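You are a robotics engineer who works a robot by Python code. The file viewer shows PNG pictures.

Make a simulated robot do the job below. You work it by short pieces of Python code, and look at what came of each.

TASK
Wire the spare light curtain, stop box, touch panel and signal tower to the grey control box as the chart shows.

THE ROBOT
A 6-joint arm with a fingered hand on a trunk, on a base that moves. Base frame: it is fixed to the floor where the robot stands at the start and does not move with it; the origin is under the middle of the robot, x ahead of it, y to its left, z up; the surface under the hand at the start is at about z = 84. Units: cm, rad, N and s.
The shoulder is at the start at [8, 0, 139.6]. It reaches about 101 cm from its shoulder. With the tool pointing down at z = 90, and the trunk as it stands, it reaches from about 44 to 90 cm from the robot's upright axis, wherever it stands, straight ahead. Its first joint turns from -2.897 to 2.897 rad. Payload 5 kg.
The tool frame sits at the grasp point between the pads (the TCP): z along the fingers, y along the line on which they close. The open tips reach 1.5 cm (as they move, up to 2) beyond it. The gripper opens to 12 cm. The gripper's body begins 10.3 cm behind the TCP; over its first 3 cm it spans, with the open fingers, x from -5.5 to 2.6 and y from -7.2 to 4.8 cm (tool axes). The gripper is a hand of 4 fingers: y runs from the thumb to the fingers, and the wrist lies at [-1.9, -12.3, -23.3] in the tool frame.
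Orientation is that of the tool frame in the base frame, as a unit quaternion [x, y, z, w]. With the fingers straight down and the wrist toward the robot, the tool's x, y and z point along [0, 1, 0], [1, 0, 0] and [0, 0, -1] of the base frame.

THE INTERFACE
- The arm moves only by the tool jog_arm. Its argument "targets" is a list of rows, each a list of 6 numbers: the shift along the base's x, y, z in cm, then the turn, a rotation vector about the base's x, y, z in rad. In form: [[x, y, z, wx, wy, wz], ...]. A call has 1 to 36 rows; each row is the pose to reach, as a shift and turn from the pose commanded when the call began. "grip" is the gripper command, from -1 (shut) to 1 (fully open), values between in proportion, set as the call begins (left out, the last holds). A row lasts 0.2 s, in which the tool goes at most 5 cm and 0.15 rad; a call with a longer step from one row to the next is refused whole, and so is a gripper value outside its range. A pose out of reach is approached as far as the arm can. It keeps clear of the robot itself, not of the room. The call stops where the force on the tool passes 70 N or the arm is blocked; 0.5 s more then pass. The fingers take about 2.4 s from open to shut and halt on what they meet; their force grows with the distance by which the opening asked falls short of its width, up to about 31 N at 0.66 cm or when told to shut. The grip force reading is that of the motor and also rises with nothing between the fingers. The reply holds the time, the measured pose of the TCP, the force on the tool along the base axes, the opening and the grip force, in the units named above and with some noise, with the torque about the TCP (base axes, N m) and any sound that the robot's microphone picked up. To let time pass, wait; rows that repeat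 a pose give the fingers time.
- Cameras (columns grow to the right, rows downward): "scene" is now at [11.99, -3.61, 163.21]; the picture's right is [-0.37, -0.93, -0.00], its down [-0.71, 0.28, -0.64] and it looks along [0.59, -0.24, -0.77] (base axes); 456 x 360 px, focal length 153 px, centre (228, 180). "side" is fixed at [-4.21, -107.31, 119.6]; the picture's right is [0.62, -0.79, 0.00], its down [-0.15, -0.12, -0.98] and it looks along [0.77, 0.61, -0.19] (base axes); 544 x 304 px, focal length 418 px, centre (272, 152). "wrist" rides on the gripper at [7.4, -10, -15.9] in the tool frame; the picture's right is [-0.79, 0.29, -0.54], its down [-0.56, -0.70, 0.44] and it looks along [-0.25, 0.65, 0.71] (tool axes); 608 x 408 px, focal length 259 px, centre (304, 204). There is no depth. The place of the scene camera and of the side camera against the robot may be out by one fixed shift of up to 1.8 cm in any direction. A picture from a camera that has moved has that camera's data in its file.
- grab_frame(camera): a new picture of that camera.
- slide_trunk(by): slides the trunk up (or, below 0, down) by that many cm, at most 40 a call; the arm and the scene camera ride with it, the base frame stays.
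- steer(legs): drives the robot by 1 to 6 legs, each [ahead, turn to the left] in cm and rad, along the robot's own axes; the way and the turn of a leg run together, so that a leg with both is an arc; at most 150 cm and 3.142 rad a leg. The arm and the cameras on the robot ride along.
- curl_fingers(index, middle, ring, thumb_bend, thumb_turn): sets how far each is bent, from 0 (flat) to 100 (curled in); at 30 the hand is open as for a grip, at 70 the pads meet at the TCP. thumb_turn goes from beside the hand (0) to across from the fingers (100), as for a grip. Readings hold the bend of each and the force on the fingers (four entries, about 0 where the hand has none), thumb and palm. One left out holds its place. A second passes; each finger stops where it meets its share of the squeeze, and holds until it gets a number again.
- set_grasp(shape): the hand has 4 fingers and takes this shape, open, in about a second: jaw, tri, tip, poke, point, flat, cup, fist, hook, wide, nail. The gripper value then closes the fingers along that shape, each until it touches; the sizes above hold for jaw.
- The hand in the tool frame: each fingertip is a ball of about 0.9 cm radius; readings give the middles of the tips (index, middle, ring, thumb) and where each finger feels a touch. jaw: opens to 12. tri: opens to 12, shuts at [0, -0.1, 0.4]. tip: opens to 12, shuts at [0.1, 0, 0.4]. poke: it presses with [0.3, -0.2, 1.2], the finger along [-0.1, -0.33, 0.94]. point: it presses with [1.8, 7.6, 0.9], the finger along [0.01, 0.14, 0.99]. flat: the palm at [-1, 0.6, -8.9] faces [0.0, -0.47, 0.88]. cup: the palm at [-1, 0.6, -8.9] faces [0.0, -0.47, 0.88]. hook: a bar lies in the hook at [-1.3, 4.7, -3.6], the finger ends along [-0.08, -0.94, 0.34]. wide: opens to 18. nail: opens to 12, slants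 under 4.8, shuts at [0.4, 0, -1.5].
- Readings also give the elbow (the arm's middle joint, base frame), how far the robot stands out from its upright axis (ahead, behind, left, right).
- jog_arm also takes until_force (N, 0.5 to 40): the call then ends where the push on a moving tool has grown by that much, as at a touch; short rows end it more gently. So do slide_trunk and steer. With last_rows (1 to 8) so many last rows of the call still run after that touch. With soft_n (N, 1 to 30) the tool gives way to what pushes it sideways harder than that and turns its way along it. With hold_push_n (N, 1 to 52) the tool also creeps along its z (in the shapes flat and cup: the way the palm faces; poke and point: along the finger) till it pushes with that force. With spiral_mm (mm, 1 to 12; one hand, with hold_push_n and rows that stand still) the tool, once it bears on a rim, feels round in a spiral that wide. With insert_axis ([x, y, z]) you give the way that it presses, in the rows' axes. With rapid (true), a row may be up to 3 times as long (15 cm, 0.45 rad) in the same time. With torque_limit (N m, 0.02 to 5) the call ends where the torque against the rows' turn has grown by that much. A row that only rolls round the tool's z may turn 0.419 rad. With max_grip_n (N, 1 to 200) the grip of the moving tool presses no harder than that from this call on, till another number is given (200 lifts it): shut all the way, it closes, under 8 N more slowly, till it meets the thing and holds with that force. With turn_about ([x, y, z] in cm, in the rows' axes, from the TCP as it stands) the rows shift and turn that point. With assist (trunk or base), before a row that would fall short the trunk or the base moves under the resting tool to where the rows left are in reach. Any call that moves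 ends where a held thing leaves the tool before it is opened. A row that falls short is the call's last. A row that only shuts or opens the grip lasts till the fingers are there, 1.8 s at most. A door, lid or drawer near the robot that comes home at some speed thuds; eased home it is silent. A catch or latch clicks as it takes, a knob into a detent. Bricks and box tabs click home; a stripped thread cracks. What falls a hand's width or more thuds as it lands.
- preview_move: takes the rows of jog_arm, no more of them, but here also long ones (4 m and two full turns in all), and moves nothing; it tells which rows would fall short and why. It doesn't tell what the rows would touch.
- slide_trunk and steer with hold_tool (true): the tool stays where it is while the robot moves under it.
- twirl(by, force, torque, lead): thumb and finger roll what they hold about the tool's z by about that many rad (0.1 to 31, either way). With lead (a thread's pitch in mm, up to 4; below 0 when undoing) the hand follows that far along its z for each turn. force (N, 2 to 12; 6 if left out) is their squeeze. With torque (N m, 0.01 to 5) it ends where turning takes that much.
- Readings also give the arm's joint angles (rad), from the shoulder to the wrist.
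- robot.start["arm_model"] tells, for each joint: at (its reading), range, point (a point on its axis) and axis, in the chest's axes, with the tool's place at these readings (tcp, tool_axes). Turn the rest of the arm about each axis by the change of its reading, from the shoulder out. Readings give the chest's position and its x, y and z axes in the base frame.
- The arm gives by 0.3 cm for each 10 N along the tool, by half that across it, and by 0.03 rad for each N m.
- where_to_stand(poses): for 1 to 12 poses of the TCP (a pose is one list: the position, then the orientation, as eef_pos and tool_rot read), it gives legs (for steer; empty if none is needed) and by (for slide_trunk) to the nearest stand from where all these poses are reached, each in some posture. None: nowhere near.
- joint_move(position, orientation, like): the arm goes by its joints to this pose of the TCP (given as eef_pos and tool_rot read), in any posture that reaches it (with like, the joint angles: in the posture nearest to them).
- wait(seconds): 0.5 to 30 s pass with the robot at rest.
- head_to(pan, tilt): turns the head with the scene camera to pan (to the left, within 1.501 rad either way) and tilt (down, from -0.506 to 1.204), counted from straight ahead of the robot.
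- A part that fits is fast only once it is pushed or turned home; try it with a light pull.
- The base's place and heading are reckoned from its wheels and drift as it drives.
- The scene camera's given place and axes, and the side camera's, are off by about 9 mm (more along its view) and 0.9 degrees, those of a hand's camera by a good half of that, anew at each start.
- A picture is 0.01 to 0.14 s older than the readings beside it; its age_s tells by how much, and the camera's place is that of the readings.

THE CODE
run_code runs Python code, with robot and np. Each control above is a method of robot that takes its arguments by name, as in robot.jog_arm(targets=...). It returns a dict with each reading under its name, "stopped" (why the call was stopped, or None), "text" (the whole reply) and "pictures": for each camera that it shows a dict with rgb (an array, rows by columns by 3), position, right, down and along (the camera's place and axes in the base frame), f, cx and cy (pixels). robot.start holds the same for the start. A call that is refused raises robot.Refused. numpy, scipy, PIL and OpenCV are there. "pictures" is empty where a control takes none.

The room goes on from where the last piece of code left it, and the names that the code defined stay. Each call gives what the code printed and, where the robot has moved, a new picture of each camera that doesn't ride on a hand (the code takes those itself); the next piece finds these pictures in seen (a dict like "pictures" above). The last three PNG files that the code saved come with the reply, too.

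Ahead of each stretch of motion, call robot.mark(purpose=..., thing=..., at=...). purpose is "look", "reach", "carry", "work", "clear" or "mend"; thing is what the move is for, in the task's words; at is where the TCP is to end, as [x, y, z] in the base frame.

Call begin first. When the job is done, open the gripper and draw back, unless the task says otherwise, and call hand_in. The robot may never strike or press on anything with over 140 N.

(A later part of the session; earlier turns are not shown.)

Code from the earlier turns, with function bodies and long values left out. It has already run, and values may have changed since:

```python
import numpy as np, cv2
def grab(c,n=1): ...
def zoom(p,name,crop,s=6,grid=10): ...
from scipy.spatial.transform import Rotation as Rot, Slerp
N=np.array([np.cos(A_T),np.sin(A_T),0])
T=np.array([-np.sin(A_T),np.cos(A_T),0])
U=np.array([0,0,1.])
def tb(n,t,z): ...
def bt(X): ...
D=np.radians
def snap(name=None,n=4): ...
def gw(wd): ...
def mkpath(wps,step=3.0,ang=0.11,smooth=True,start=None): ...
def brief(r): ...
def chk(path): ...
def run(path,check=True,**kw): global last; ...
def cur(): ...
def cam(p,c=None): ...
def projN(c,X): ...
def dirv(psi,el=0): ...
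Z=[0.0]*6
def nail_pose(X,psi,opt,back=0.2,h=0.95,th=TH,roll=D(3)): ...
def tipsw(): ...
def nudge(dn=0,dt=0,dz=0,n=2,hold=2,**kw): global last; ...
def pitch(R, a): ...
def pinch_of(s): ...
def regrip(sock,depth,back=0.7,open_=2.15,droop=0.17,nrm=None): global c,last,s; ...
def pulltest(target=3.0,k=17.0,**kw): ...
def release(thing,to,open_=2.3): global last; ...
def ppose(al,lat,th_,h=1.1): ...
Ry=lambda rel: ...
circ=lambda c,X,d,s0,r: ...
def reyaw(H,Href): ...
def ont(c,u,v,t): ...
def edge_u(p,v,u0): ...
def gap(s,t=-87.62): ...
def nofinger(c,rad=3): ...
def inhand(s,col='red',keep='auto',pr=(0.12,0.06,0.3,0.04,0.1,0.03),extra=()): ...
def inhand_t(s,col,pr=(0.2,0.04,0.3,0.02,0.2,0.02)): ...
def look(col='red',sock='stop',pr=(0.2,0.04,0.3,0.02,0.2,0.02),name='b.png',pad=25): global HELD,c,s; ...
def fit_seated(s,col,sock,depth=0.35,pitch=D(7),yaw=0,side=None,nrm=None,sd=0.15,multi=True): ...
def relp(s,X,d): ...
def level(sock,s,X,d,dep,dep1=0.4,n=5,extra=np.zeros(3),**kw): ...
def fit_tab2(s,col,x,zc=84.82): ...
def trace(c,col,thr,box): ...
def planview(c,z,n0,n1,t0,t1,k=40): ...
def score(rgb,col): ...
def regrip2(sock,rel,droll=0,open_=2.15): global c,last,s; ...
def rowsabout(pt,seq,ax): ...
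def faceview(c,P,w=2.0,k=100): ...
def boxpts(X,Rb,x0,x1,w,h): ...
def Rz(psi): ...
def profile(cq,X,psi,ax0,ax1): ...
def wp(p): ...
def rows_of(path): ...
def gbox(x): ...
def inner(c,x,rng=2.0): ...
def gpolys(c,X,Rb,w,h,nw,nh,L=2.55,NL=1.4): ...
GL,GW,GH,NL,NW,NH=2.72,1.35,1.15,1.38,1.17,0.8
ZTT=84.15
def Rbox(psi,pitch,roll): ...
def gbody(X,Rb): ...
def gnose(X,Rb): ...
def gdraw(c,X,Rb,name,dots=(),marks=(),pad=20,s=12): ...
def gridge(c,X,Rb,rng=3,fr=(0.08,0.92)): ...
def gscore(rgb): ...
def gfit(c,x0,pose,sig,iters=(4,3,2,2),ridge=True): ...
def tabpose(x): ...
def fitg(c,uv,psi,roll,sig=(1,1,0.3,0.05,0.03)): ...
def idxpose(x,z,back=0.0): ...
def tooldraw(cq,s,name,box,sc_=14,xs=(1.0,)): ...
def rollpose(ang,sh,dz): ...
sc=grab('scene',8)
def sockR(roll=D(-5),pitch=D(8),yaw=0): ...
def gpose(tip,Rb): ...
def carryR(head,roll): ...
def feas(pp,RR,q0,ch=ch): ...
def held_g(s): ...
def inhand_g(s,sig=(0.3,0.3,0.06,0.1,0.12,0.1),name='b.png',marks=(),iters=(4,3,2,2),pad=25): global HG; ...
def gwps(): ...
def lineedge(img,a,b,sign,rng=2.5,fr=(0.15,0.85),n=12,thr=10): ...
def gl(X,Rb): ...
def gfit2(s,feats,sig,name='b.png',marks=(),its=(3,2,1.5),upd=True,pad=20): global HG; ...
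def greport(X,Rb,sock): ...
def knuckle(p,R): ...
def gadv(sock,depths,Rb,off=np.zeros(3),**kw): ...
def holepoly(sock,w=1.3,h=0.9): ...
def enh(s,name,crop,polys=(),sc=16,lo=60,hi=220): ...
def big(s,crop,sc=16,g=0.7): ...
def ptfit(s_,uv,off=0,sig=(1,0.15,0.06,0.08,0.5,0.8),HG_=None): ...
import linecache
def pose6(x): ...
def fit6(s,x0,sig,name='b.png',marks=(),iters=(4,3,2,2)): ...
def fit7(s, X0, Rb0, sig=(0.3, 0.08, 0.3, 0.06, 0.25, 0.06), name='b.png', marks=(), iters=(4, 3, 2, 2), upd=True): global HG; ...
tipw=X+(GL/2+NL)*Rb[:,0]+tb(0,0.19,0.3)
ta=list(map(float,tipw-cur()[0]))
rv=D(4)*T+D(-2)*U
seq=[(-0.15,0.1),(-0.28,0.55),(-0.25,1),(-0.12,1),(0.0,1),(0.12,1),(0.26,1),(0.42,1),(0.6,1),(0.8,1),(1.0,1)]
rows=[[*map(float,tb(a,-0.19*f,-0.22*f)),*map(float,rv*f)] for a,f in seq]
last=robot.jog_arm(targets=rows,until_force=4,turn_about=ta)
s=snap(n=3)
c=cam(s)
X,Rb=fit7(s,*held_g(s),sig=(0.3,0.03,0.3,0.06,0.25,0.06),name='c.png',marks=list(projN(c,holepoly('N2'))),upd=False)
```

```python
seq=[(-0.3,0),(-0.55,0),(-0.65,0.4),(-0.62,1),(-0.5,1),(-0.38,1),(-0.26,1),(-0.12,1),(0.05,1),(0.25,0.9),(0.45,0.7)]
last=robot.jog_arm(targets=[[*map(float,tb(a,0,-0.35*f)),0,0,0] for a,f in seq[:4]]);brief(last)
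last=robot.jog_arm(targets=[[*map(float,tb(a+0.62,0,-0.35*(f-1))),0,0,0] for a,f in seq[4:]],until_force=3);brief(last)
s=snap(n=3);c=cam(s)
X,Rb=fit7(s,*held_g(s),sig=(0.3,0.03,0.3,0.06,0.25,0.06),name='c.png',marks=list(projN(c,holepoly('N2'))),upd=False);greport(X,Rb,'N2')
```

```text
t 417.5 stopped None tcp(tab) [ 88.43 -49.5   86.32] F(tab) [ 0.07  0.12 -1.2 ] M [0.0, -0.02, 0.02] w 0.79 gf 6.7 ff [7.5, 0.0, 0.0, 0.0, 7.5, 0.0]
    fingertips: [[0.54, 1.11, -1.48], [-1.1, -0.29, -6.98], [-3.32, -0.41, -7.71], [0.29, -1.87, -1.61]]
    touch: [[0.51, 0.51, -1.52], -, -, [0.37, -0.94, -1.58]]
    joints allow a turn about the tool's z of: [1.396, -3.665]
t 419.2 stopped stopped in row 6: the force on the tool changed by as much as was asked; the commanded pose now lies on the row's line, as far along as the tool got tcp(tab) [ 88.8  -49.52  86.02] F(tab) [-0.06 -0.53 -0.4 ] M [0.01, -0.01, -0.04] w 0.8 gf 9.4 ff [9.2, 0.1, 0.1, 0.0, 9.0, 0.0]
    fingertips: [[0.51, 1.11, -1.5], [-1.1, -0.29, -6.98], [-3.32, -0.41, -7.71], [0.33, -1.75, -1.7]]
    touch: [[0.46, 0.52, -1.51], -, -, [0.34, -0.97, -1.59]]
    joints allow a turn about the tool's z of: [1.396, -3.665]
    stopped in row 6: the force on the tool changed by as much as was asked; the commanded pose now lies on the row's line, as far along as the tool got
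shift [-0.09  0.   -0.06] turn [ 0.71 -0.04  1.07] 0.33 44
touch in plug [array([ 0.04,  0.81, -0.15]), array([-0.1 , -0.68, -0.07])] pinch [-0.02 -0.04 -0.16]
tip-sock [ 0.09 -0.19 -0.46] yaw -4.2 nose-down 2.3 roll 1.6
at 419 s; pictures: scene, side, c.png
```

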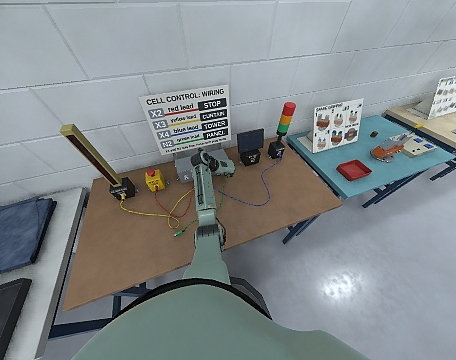

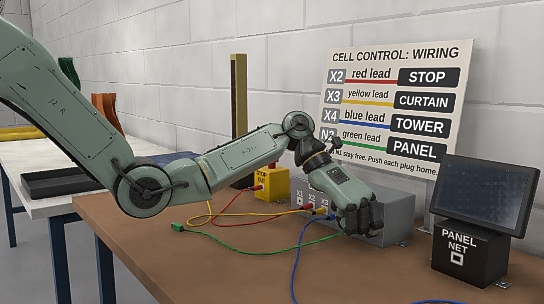

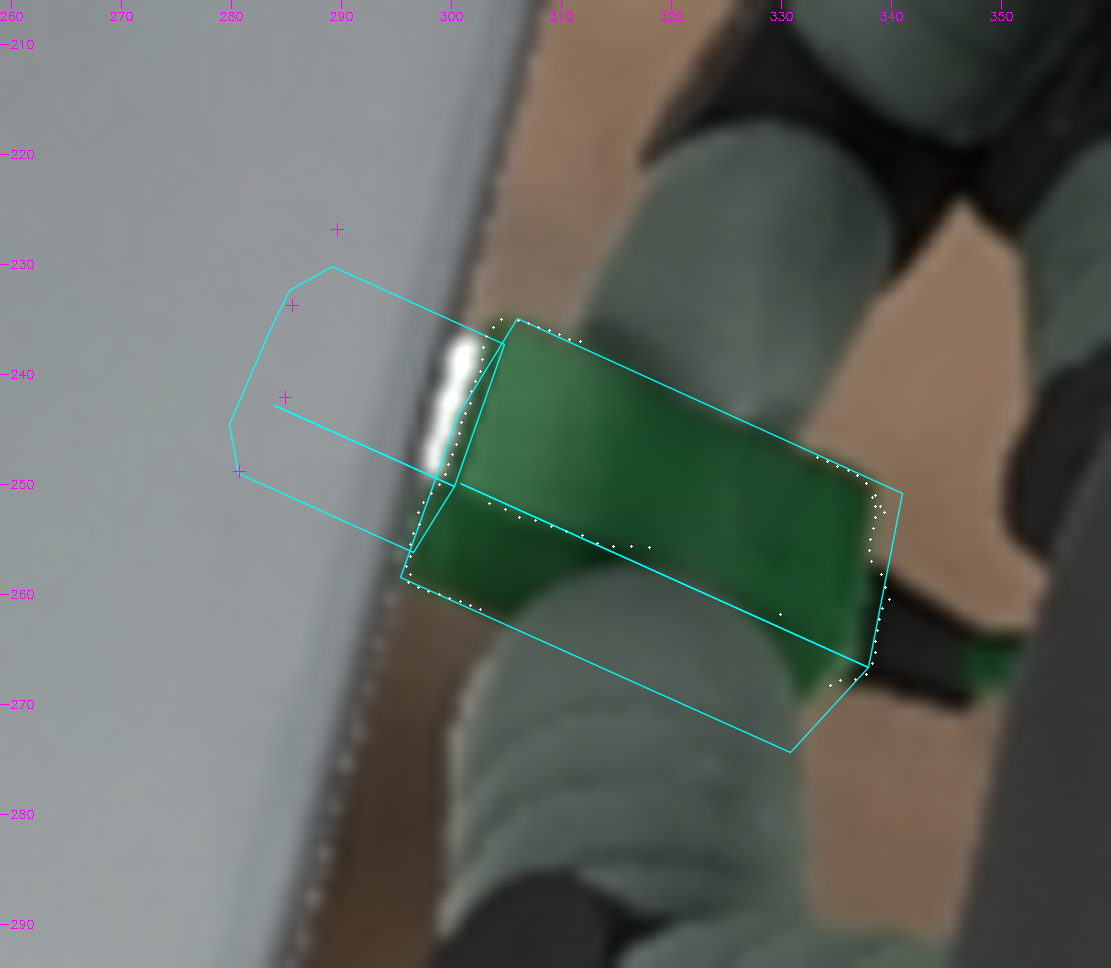

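```python
nudge(dn=-0.05,dt=0.08,dz=0.1,n=1,hold=1,max_grip_n=22)
last=robot.jog_arm(targets=[Z]*4,hold_push_n=7,spiral_mm=5,insert_axis=[float(a) for a in N]);brief(last)
s=snap('a.png',n=3);c=cam(s)
X,Rb=fit7(s,*held_g(s),sig=(0.3,0.03,0.3,0.06,0.25,0.06),name='c.png',marks=list(projN(c,holepoly('N2'))),upd=False);greport(X,Rb,'N2')
```

```text
t 419.7 stopped None tcp(tab) [ 88.8  -49.36  86.13] F(tab) [-0.86 -0.65  0.  ] M [0.02, 0.0, 0.02] w 0.81 gf 9.5 ff [9.7, 0.0, 0.0, 0.0, 9.7, 0.0]
    fingertips: [[0.51, 1.11, -1.5], [-1.1, -0.29, -6.98], [-3.32, -0.41, -7.71], [0.33, -1.75, -1.7]]
    touch: [[0.5, 0.5, -1.54], -, -, [0.32, -0.93, -1.57]]
    joints allow a turn about the tool's z of: [1.396, -3.665]
t 429.5 stopped stopped in row 4: it sank and bears again, or is held from two sides; the commanded pose is now the measured one tcp(tab) [ 89.67 -49.34  86.57] F(tab) [-3.3   1.49  0.4 ] M [-0.05, -0.01, 0.04] w 0.67 gf 21.8 ff [20.0, 0.1, 0.1, 0.1, 21.6, 0.1]
    mean force: [-3.6, 1.08, -0.36]
    fingertips: [[0.51, 1.11, -1.5], [-1.1, -0.29, -6.98], [-3.32, -0.41, -7.71], [0.32, -1.68, -1.7]]
    touch: [[0.52, 0.49, -1.51], -, -, [0.44, -0.96, -1.63]]
    joints allow a turn about the tool's z of: [1.396, -3.665]
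    the tool went since the first touch: [0.46, -0.15, 0.24]
    stopped in row 4: it sank and bears again, or is held from two sides; the commanded pose is now the measured one
shift [-0.05  0.   -0.11] turn [ 1.64  2.21 -2.47] 0.50 15
touch in plug [array([ 0.01,  0.78, -0.13]), array([-0.01, -0.68, -0.08])] pinch [-0.07 -0.01 -0.11]
tip-sock [0.85 0.19 0.15] yaw 0.8 nose-down -1.5 roll 2.0
at 430 s; pictures: scene, side, a.png, c.png
```

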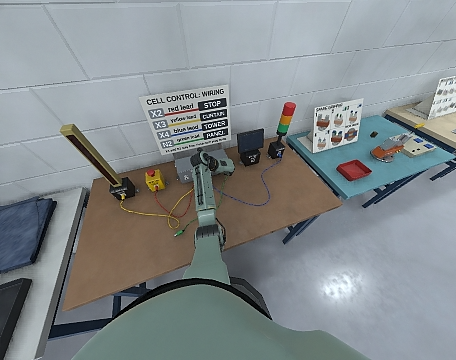

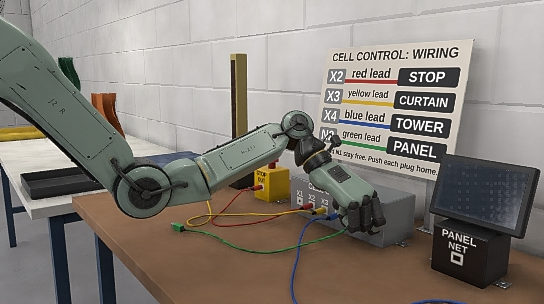

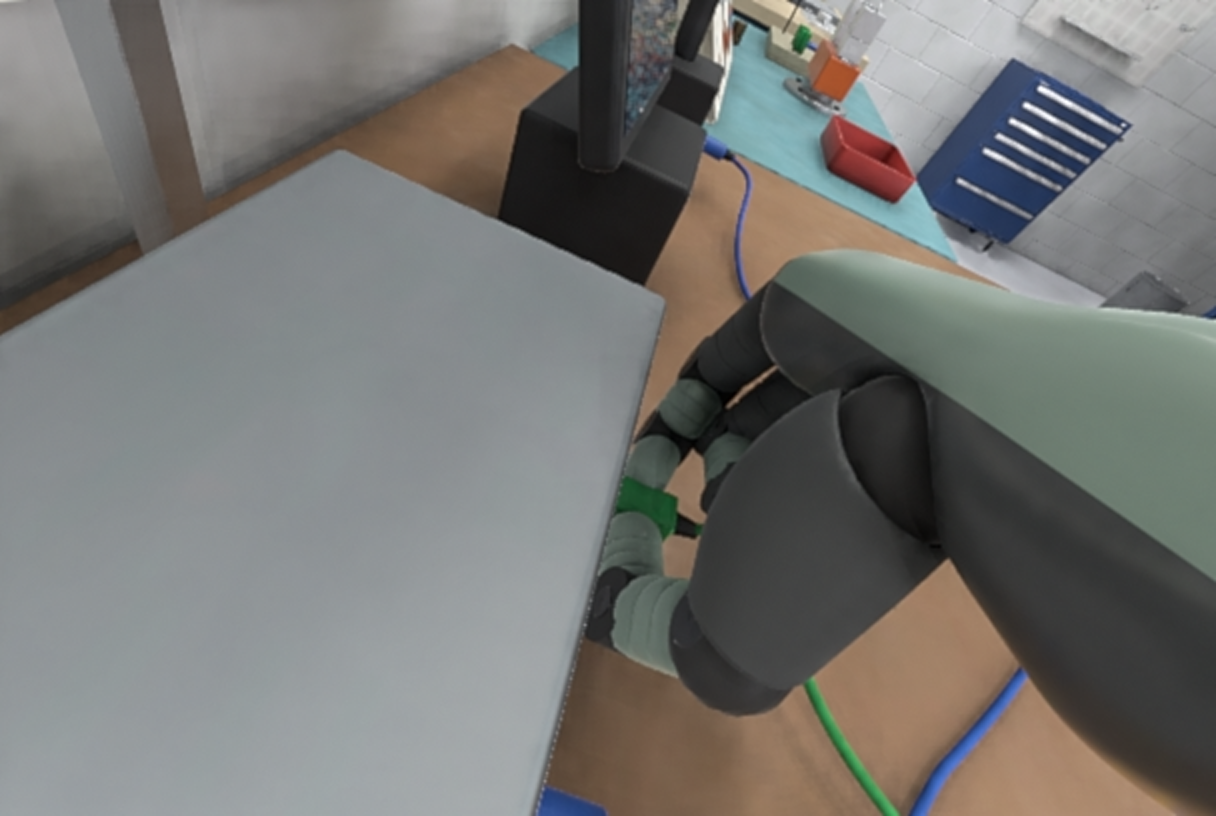

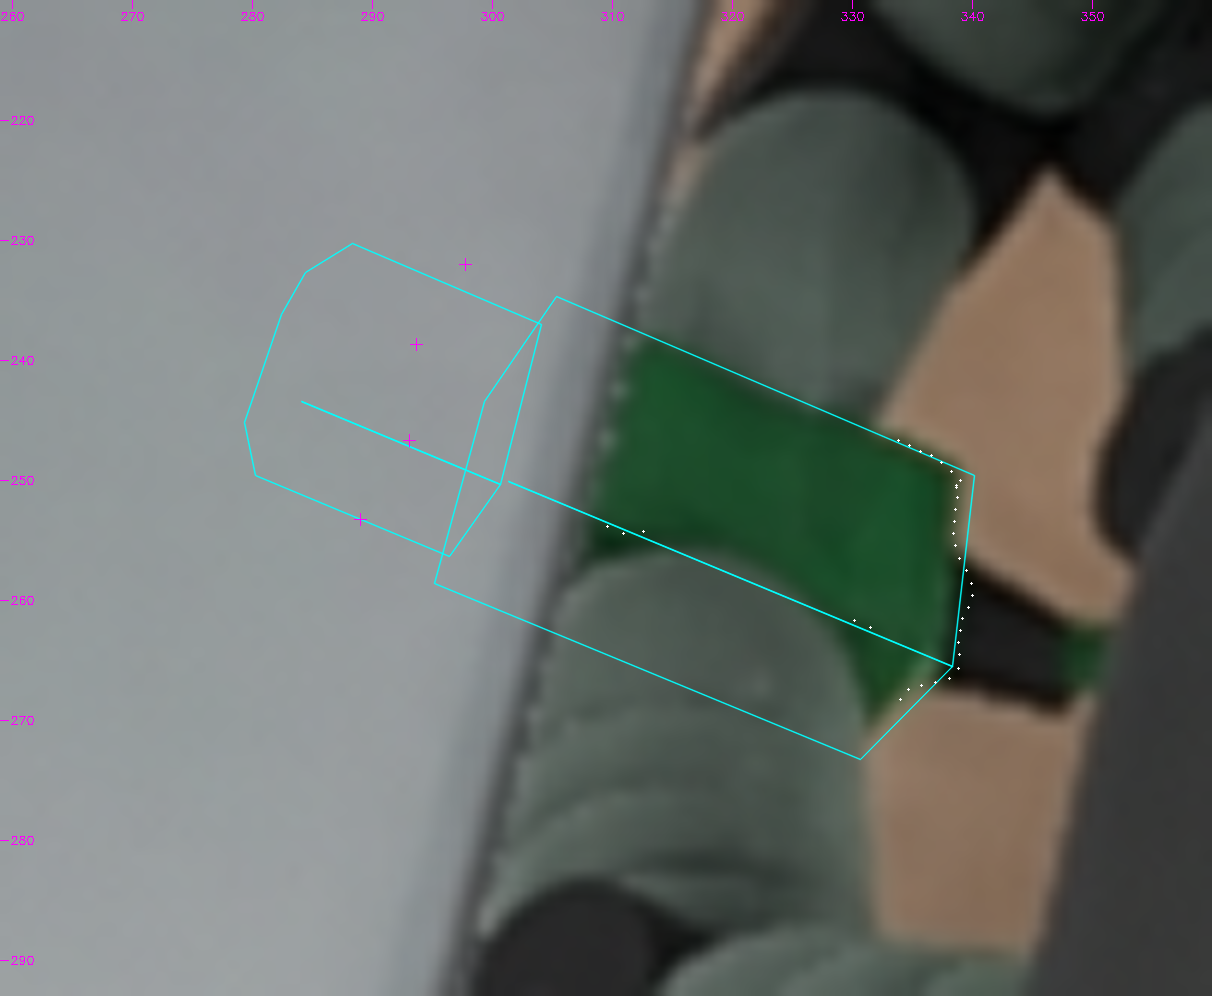

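```python
robot.mark(purpose="work",thing="green plug into N2",at=list(map(float,cur()[0]+0.6*N)))
nudge(dn=1.1,dt=0.02,dz=0.0,n=7,hold=2,until_force=14,max_grip_n=25)
s=snap(n=2);c=cam(s)
X,Rb=fit7(s,*held_g(s),sig=(0.3,0.03,0.3,0.06,0.25,0.06),name='c.png',marks=list(projN(c,holepoly('N2'))),upd=False);greport(X,Rb,'N2')
```

```text
t 431.4 stopped None tcp(tab) [ 90.39 -49.4   86.42] F(tab) [-14.36   1.41  -0.7 ] M [-0.08, -0.23, 0.05] w 0.77 gf 24.9 ff [21.9, 0.1, 0.0, 0.1, 24.6, 0.0]
    mean force: [-13.39, 5.57, -1.2]
    fingertips: [[0.51, 1.11, -1.5], [-1.1, -0.29, -6.98], [-3.32, -0.41, -7.71], [0.2, -1.59, -1.7]]
    touch: [[0.45, 0.51, -1.44], -, -, [0.28, -1.03, -1.62]]
    joints allow a turn about the tool's z of: [1.222, -3.316]
    heard: snap
    meanF(tab) [-14.38   1.89  -1.2 ]
shift [-0.12  0.   -0.17] turn [ 1.02  1.95 -2.98] 0.51 13
touch in plug [array([0.02, 0.81, 0.02]), array([-0.08, -0.75,  0.03])] pinch [-0.06  0.04 -0.04]
tip-sock [1.35 0.06 0.02] yaw 1.2 nose-down -1.4 roll 1.3
at 431 s; pictures: scene, side, c.png
```

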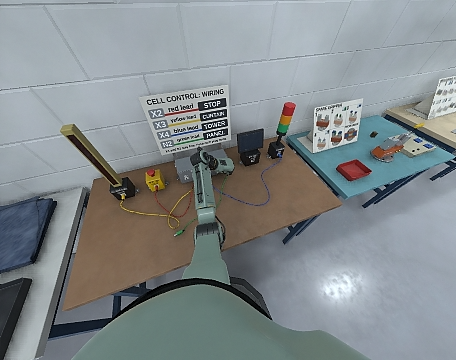

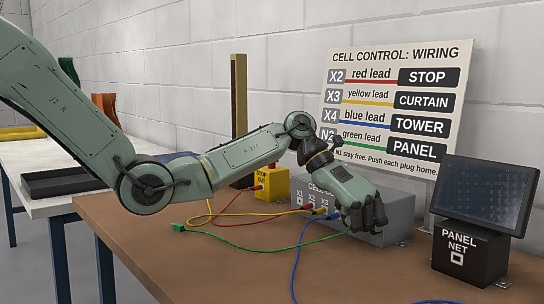

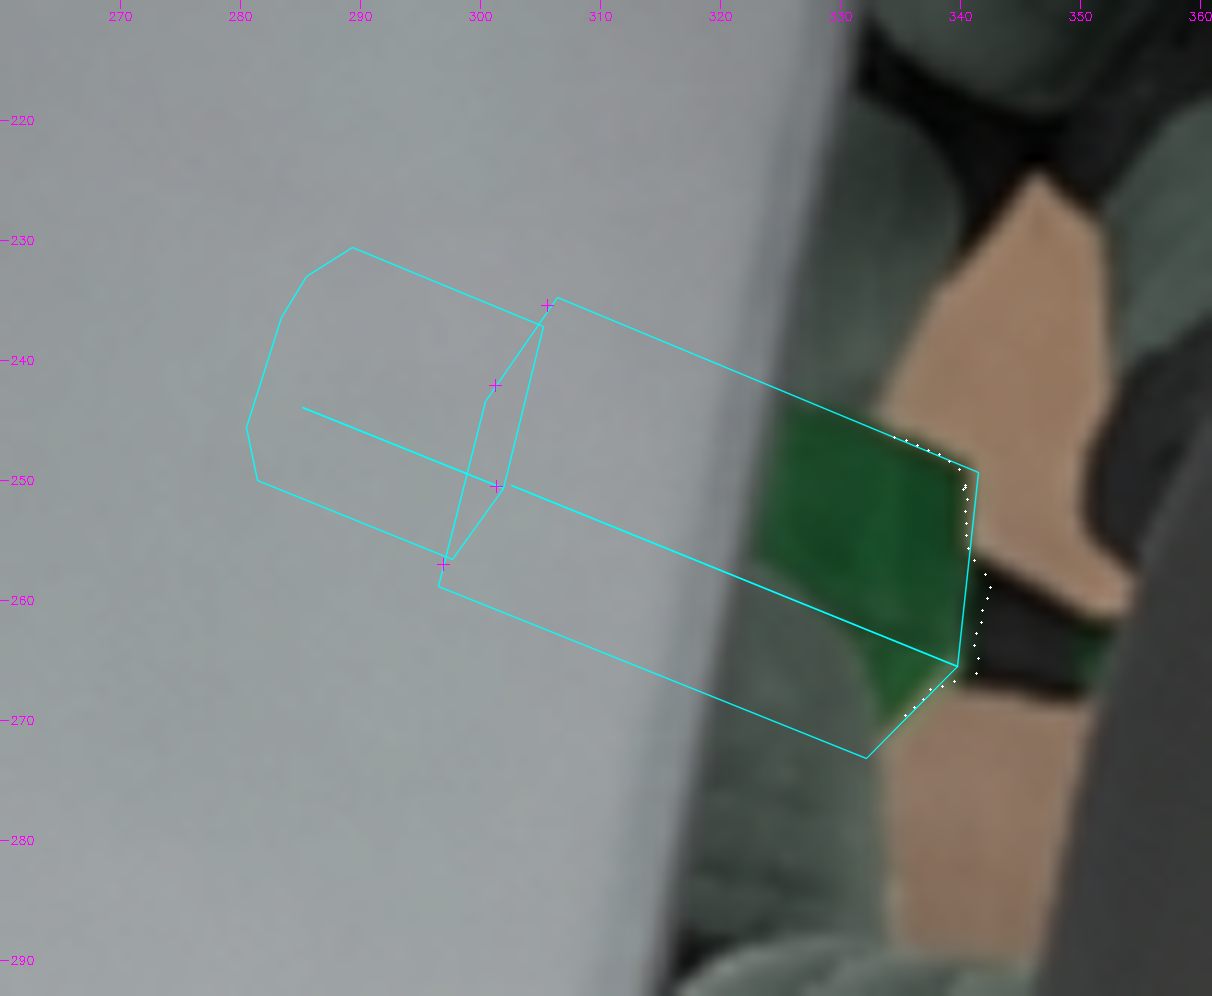

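```python
robot.mark(purpose="work",thing="green plug in N2: light pull test",at=list(map(float,cur()[0]-0.5*N)))
f=pulltest(3.5,k=22)
s=snap(n=2);c=cam(s)
X,Rb=fit7(s,*held_g(s),sig=(0.3,0.03,0.3,0.06,0.25,0.06),name=None,upd=False);greport(X,Rb,'N2')
sd=grab('side',8);cs=cam(sd)
xB,XB,RB2,EB=fitg(cs,tb(60.6,-15.6,84.8),D(114-15.1),D(90),sig=(1,1,0.2,0.05,0.03))
xB0,XB0,RB0,EB0=fitg(cs,tb(60.6,-15.6,84.7),D(114-15.1),D(0),sig=(1,1,0.2,0.05,0.03))
gdraw(cs,XB,RB2,'a.png',EB,pad=14,s=24);gdraw(cs,XB0,RB0,'b.png',EB0,pad=14,s=24)
```

```text
t 432.9 stopped None tcp(tab) [ 90.16 -49.26  86.46] F(tab) [ 0.95 -0.06 -2.  ] M [0.01, 0.03, 0.02] w 0.73 gf 25.0 ff [22.6, 0.0, 0.0, 0.1, 25.2, 0.1]
    mean force: [0.43, -0.54, -1.99]
    fingertips: [[0.51, 1.11, -1.5], [-1.1, -0.29, -6.98], [-3.32, -0.41, -7.71], [0.36, -1.71, -1.67]]
    touch: [[0.41, 0.52, -1.46], -, -, [0.5, -1.05, -1.56]]
    joints allow a turn about the tool's z of: [1.396, -3.491]
    meanF(tab) [ 0.56 -0.41 -1.99]
pull 0.6 N, tcp moved -0.23
shift [ 0.04  0.   -0.15] turn [ 1.64  4.34 -2.37] 0.70 7
touch in plug [array([-0.17,  0.81, -0.03]), array([-0.02, -0.76,  0.03])] pinch [-0.13 -0.02 -0.07]
tip-sock [1.37 0.2  0.12] yaw 0.6 nose-down -3.5 roll 2.0
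[ 61.89 -16.07  84.83] [100.58  89.9 ] 0.37 8
[ 62.51 -16.43  84.73] [98.75 -0.04] 0.39 23
at 433 s; pictures: scene, side, a.png, b.png
```

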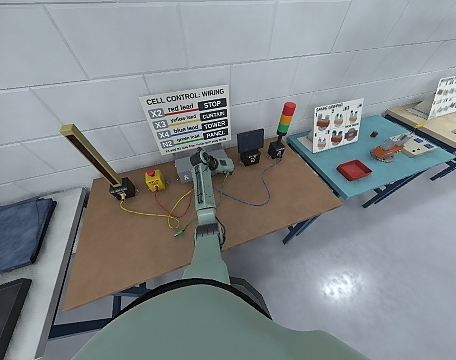

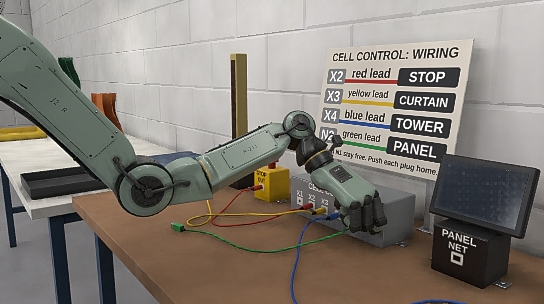

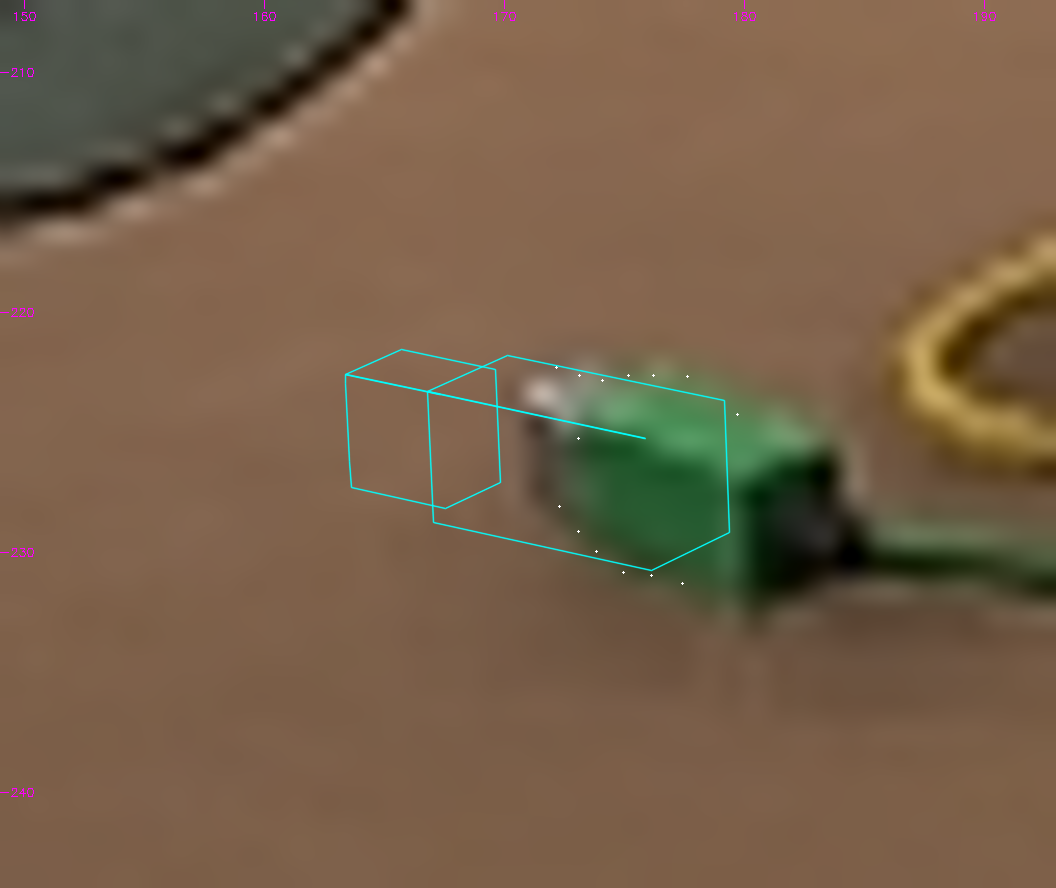

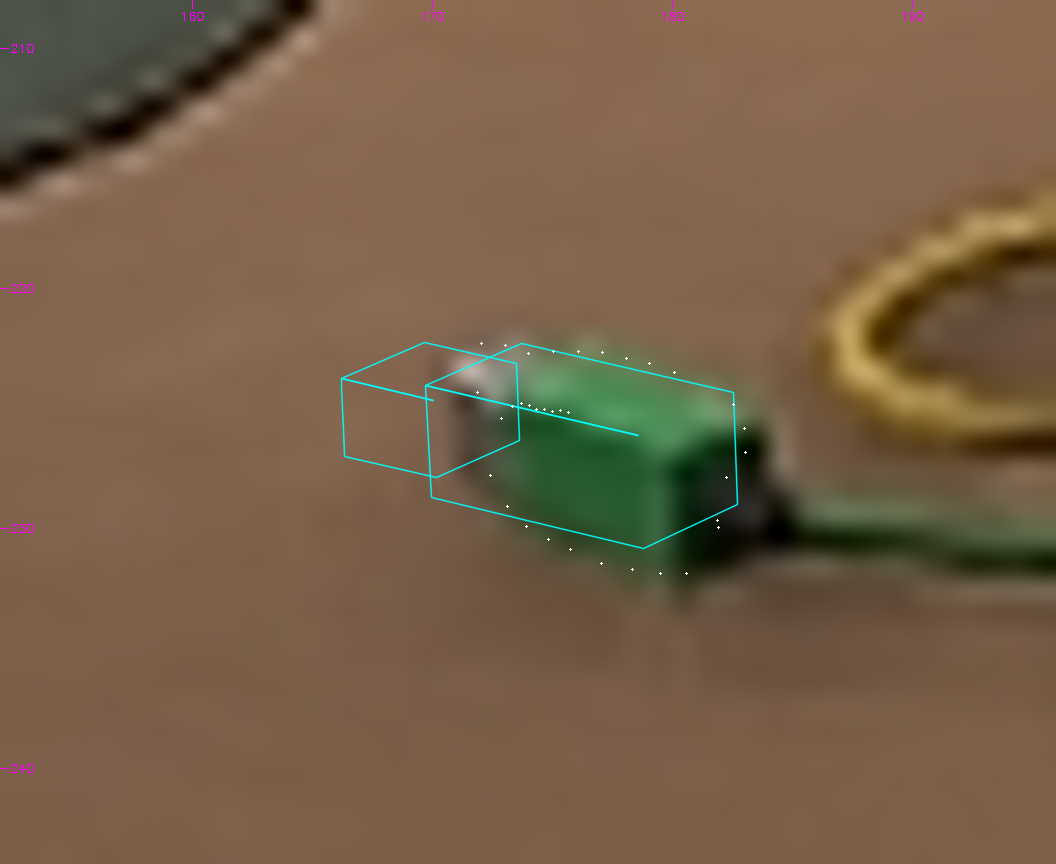

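```python
f=pulltest(3.8,k=17)
s=snap(n=2);c=cam(s)
X,Rb=fit7(s,*held_g(s),sig=(0.3,0.03,0.3,0.06,0.25,0.06),name=None,upd=False);greport(X,Rb,'N2')
xB,XB,RB2,EB=fitg(cs,(178.5,227),D(100-15.1),D(90),sig=(2,2,0.3,0.05,0.03))
xB0,XB0,RB0,EB0=fitg(cs,(178.5,227),D(100-15.1),D(0),sig=(2,2,0.3,0.05,0.03))
gdraw(cs,XB,RB2,'a.png',EB,pad=14,s=24);gdraw(cs,XB0,RB0,'b.png',EB0,pad=14,s=24)
sc=grab('scene',8);zoom(sc,'c.png',(130,150,290,260),7,grid=0)
```

```text
t 434.4 stopped None tcp(tab) [ 90.18 -49.28  86.41] F(tab) [ 4.68  0.33 -0.5 ] M [-0.03, 0.1, 0.02] w 0.7 gf 24.8 ff [23.3, 0.0, 0.0, 0.0, 23.6, 0.1]
    mean force: [3.88, -0.95, -0.09]
    fingertips: [[0.51, 1.11, -1.5], [-1.1, -0.29, -6.98], [-3.32, -0.41, -7.71], [0.36, -1.71, -1.67]]
    touch: [[0.51, 0.51, -1.53], -, -, [0.48, -1.05, -1.59]]
    joints allow a turn about the tool's z of: [1.396, -3.491]
    meanF(tab) [ 3.99  0.09 -0.09]
pull 4.0 N, tcp moved 0.02
shift [ 0.07  0.   -0.13] turn [ 1.85  5.3  -2.06] 0.58 12
touch in plug [array([-0.11,  0.79, -0.14]), array([-0.08, -0.77, -0.02])] pinch [-0.16 -0.02 -0.09]
tip-sock [1.39 0.12 0.1 ] yaw 0.4 nose-down -4.6 roll 2.2
Traceback (most recent call last):
  File "code207", line 4, in <module>
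    xB,XB,RB2,EB=fitg(cs,(178.5,227),D(100-15.1),D(90),sig=(2,2,0.3,0.05,0.03))
                 ~~~~^^^^^^^^^^^^^^^^^^^^^^^^^^^^^^^^^^^^^^^^^^^^^^^^^^^^^^^^^^
  File "code149", line 2, in fitg
    X0=onz(c,uv[0],uv[1],84.8) if len(uv)==2 else uv
       ~~~^^^^^^^^^^^^^^^^^^^^
  File "code2", line 11, in onz
    o,d=ray(p,u,v); return o+d*(z-o[2])/d[2]
        ~~~^^^^^^^
TypeError: 'numpy.ndarray' object is not callable
at 434 s; pictures: scene, side
```

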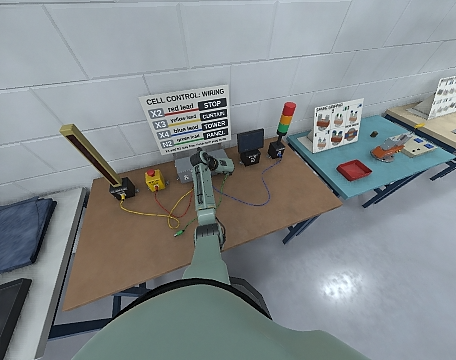

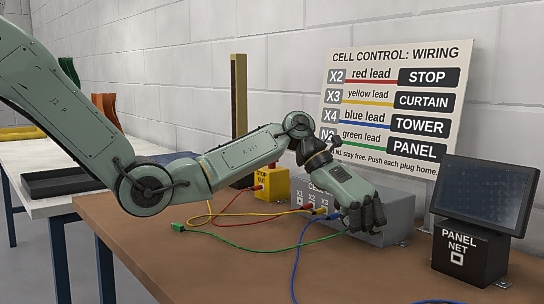

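```python
def ray(p,u,v):
    d=np.array(p['along'])+np.array(p['right'])*(u-p['cx'])/p['f']+np.array(p['down'])*(v-p['cy'])/p['f']
    return np.array(p['position']),d/np.linalg.norm(d)
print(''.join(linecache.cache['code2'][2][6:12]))
sd=grab('side',12);cs=cam(sd)
xB,XB,RB2,EB=fitg(cs,(178.5,227),D(100-15.1),D(90),sig=(2,2,0.3,0.05,0.03))
xB0,XB0,RB0,EB0=fitg(cs,(178.5,227),D(100-15.1),D(0),sig=(2,2,0.3,0.05,0.03))
gdraw(cs,XB,RB2,'a.png',EB,pad=14,s=24);gdraw(cs,XB0,RB0,'b.png',EB0,pad=14,s=24)
sc=grab('scene',8);zoom(sc,'c.png',(130,150,290,260),7,grid=0)
```

```text
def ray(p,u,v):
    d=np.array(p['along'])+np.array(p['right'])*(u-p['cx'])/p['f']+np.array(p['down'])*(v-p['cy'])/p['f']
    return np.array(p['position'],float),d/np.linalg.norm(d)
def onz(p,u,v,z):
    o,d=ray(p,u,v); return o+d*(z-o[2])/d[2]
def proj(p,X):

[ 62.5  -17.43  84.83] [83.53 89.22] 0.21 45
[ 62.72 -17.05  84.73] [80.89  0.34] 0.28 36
at 434 s; pictures: a.png, b.png, c.png
```

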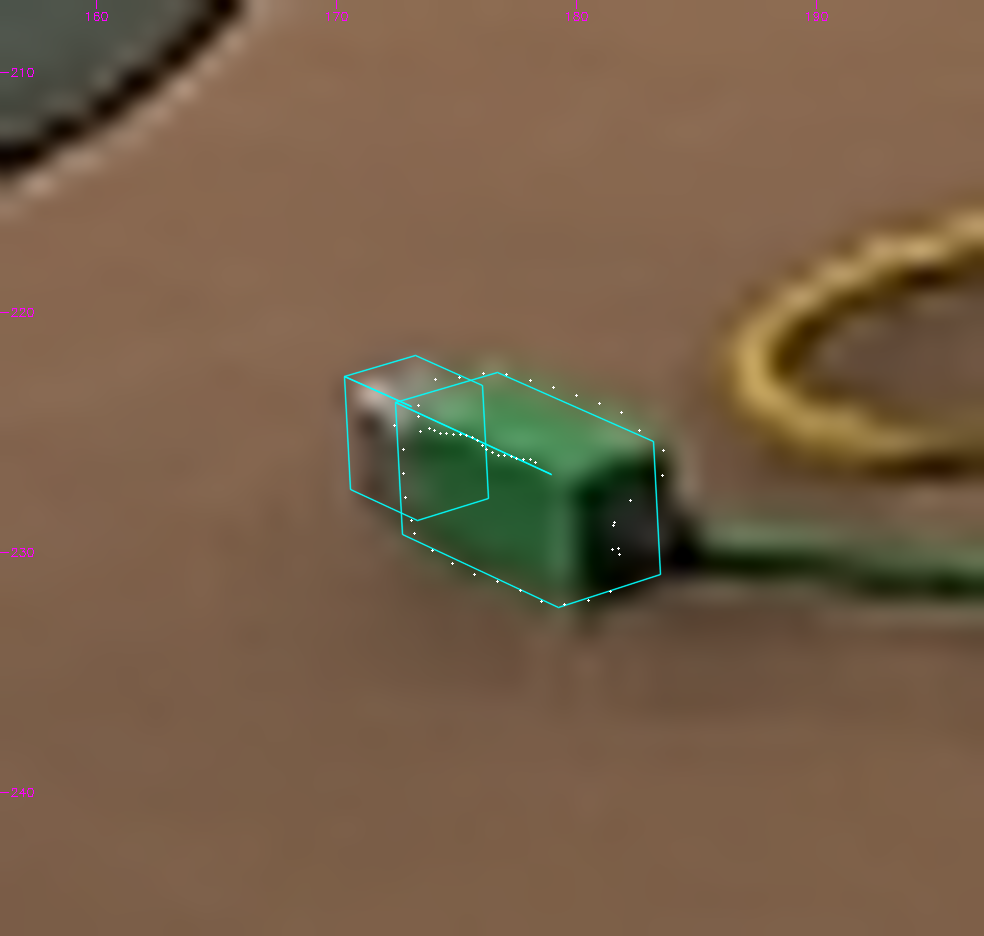

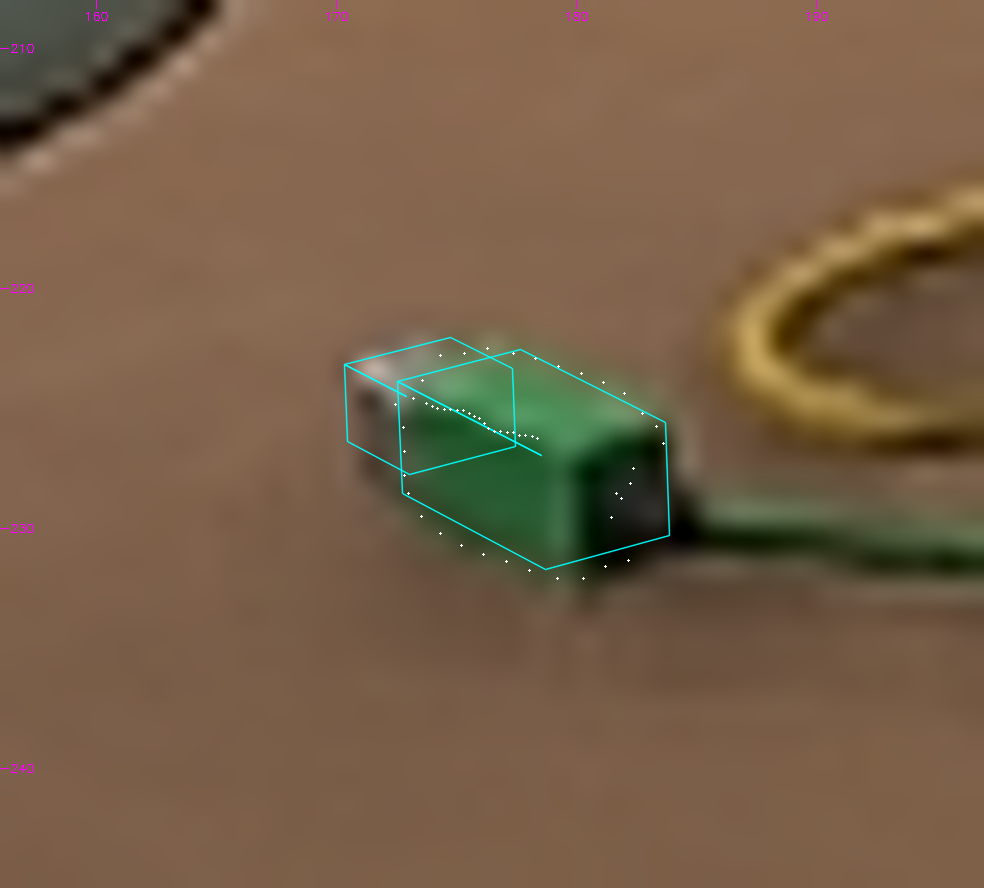

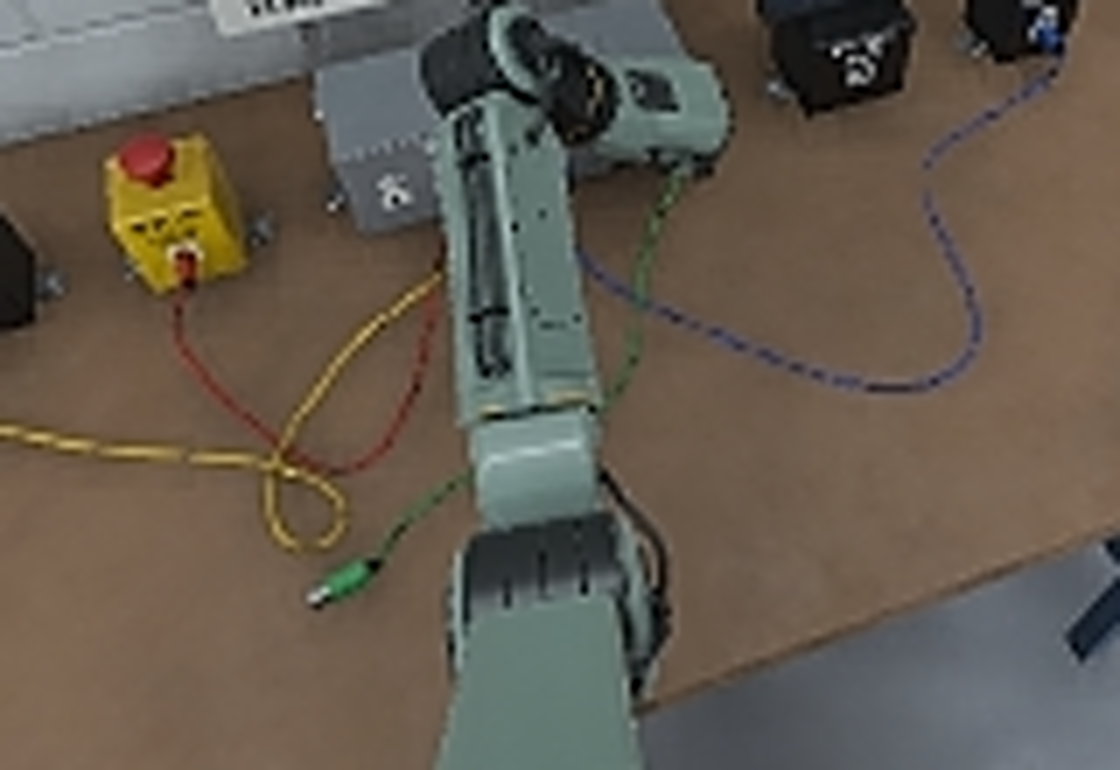

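```python
psi=xB[2];dB=dirv(psi);aB=np.cross(U,dB)
ti=np.array([0.1,3.6,0.45])
Rg=nail_pose(XB,psi,'A',th=D(22),roll=D(-5))[1]
PV=np.r_[XB[:2],ZTT]+GH/2*aB
def idxpose(x,h,back=0.0): return PV+x*aB+h*U-back*dB-Rg@ti,Rg
p,R=cur();sl=Slerp([0,1],Rot.from_matrix([R,Rg]))
ph=idxpose(-2.5,4.3)[0]
def wp(p): return [(p+tb(-0.9,0,2.2),R),(p+tb(-7,2,6),sl(0.12).as_matrix()),(ph+tb(3,-6,3),sl(0.85).as_matrix()),(ph,Rg)]
pth=mkpath(wp(p),step=3.6,ang=0.125)
t1=chk(pth);t2=chk(pth+[idxpose(-2.4,1.0),idxpose(-0.2,2.4)]);print(len(pth),t1,'|',t2)
w=idxpose(-2.4,1.0)[0];print('thumb',bt(w+Rg@np.array([0,-3.7,0.3])),'index',bt(w+Rg@ti))
if 'every' in t1 and 'every' in t2:
    release("green plug in N2",p+tb(-7,2,6),open_=2.4)
    p,R=cur()
    robot.mark(purpose="reach",thing="green lead, second plug",at=list(map(float,idxpose(-2.4,1.1)[0])))
    pth=mkpath(wp(p),step=3.6,ang=0.125)
    run(pth[:6]);run(pth[6:],grip=gw(5.4),check=False)
    s=snap('a.png',n=4);c=cam(s)
    xB,XB,RB2,EB=fitg(c,XB,psi,D(90),sig=(0.6,0.6,0.15,0.03,0.02));gdraw(c,XB,RB2,'b.png',EB);print(last['fingertips'])
```

```text
19 every row is in reach | every row is in reach
thumb [ 57.15 -18.39  85.89] index [ 64.3  -17.15  85.15]
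t 435.9 stopped None tcp(tab) [ 90.2  -49.31  86.39] F(tab) [-0.08  0.29  0.5 ] M [-0.01, 0.0, 0.01] w 2.61 gf 0.0 ff [0.0, 0.0, 0.0, 0.1, 0.0, 0.1]
    mean force: [0.08, -0.05, 0.42]
    fingertips: [[0.42, 2.27, -1.44], [-1.06, -0.42, -5.74], [-3.34, -0.77, -6.71], [0.33, -2.33, -1.63]]
    joints allow a turn about the tool's z of: [1.396, -3.491]
t 437.6 stopped None tcp(tab) [ 80.03 -43.5   92.34] F(tab) [-0.26 -0.17 -0.9 ] M [0.04, -0.01, 0.03] w 2.55 gf 0.1 ff [0.1, 0.0, 0.0, 0.0, 0.0, 0.0]
    fingertips: [[0.42, 2.27, -1.44], [-1.12, -0.41, -5.6], [-3.32, -0.84, -6.59], [0.36, -2.14, -1.66]]
    joints allow a turn about the tool's z of: [0.524, -2.443]
t 440.7 stopped None tcp(tab) [ 60.88 -17.92  88.76] F(tab) [ 0.46 -0.19 -0.6 ] M [0.04, 0.04, 0.02] w 5.38 gf 0.1 ff [0.0, 0.1, 0.0, 0.1, 0.0, 0.0]
    fingertips: [[0.1, 3.6, -0.99], [-1.12, -0.41, -5.6], [-3.32, -0.84, -6.59], [0.16, -3.71, -1.18]]
    joints allow a turn about the tool's z of: [0.698, -1.047]
[ 62.4  -17.53  84.83] [87.44 90.4 ] 0.39 65
[[0.1, 3.6, -0.99], [-1.12, -0.41, -5.6], [-3.32, -0.84, -6.59], [0.16, -3.71, -1.18]]
at 441 s; pictures: scene, side, a.png, b.png
```

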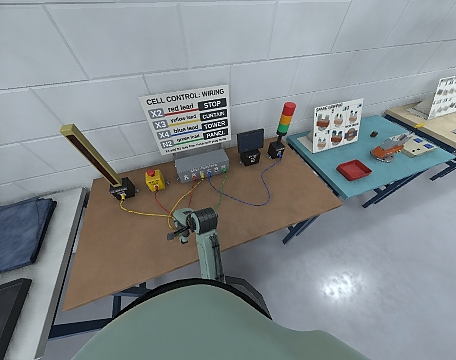

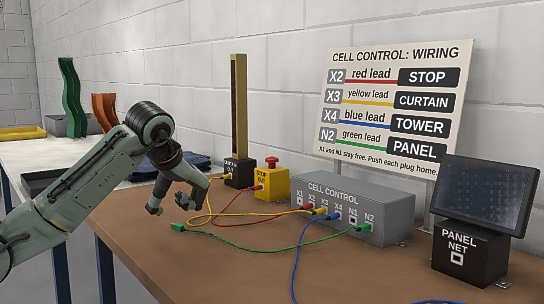

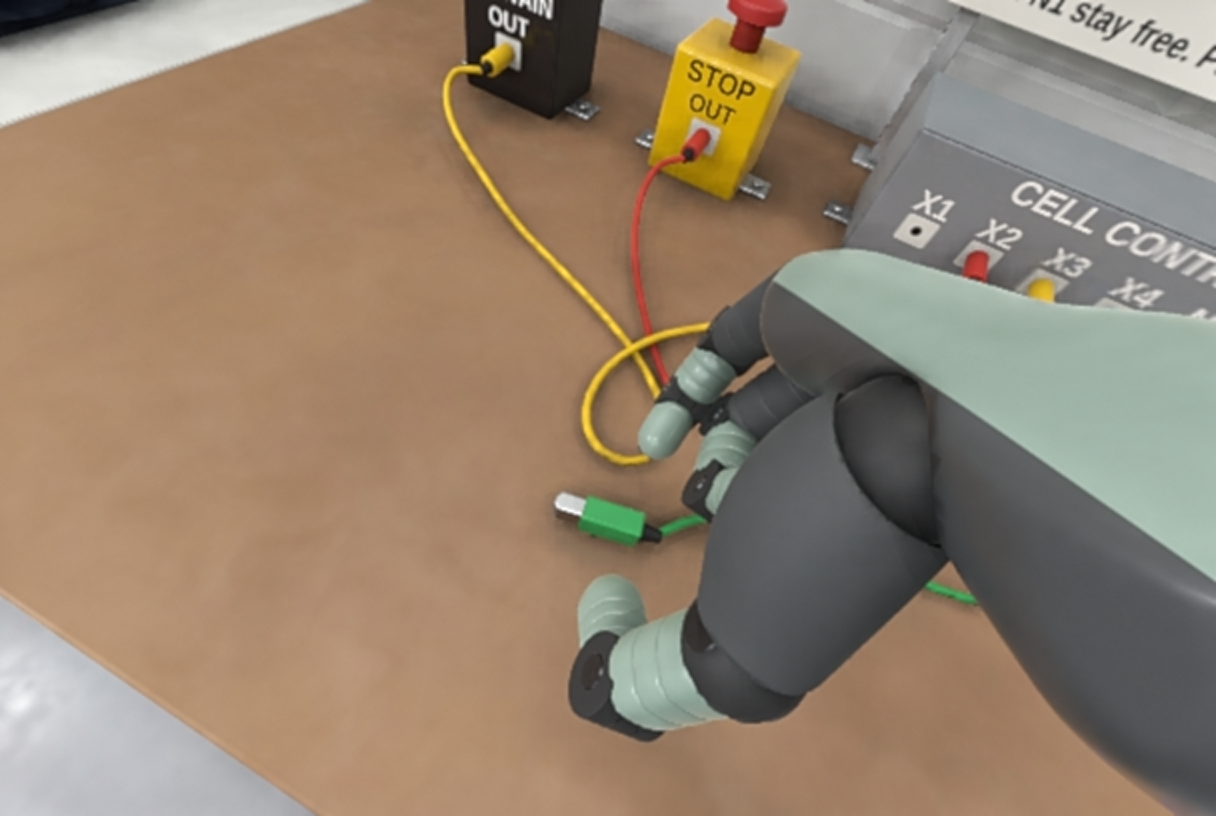

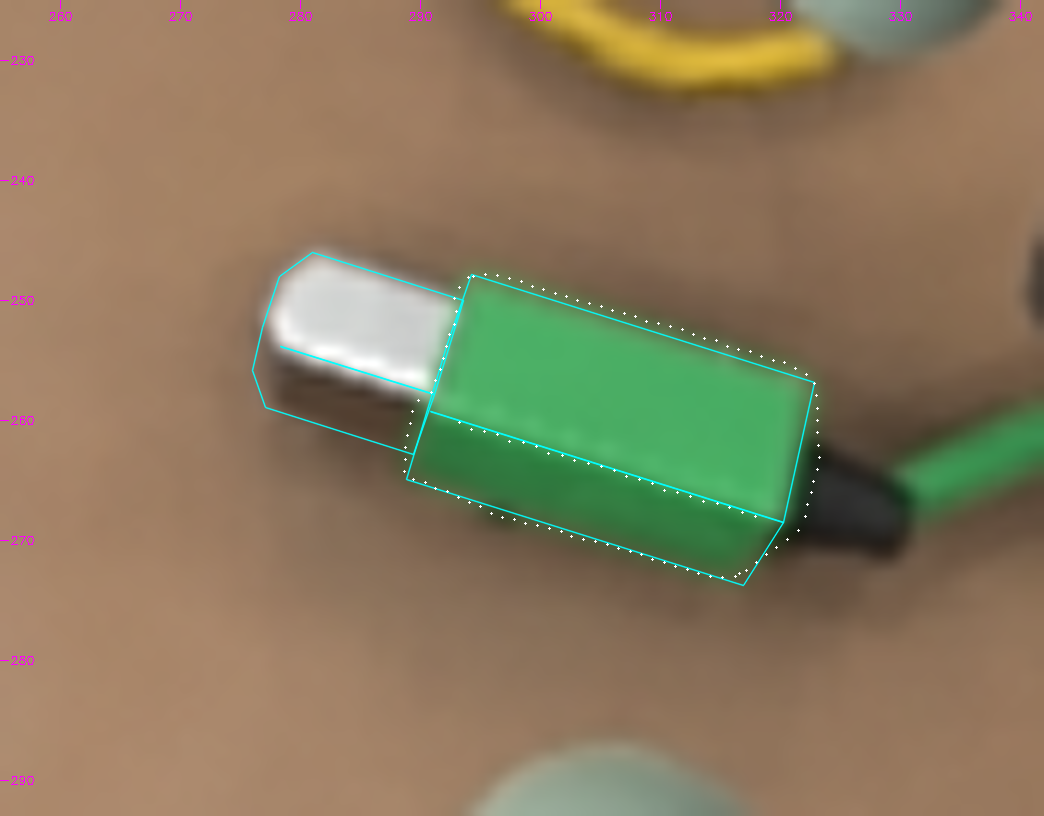

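```python
psi=xB[2];dB=dirv(psi);aB=np.cross(U,dB);ti=np.array(last['fingertips'][0])
Rg=nail_pose(XB,psi,'A',th=D(22),roll=D(-4))[1]
PV=np.r_[XB[:2],ZTT]+GH/2*aB
p,R=cur();sl=Slerp([0,1],Rot.from_matrix([R,Rg]))
seq=[(-2.55,4.9),(-2.6,3.9),(-2.6,2.9),(-2.6,2.0),(-2.58,1.4),(-2.5,1.1),(-2.35,1.05),(-2.2,1.13),(-2.05,1.25),(-1.85,1.42),(-1.63,1.6),(-1.4,1.78),(-1.15,1.96),(-0.9,2.1),(-0.6,2.22),(-0.3,2.28),(0.0,2.3),(0.2,2.32)]
path=[]
for i,(x_,h) in enumerate(seq):
    Rk=sl(min(1,(i+1)/3)).as_matrix();path.append((PV+x_*aB+h*U-0.15*dB-Rk@ti,Rk))
robot.mark(purpose="work",thing="green lead, second plug (tip it onto its broad face to match the socket)",at=list(map(float,path[-1][0])))
run(path,until_force=4)
s=snap('a.png',n=3);c=cam(s);print(tipsw())
zoom(s,'b.png',(255,195,365,305),9)
```

```text
t 445.4 stopped None tcp(tab) [ 58.1  -18.43  85.76] F(tab) [ 0.12 -0.07  0.6 ] M [-0.01, 0.01, -0.02] w 5.38 gf 0.1 ff [0.1, 0.0, 0.0, 0.0, 0.1, 0.0]
    fingertips: [[0.1, 3.6, -0.99], [-1.12, -0.41, -5.6], [-3.32, -0.84, -6.59], [0.16, -3.71, -1.18]]
    joints allow a turn about the tool's z of: [0.873, -0.873]
[array([ 61.71, -17.97,  86.49]), array([ 54.6 , -19.53,  87.21])]
at 446 s; pictures: scene, side, a.png, b.png
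```

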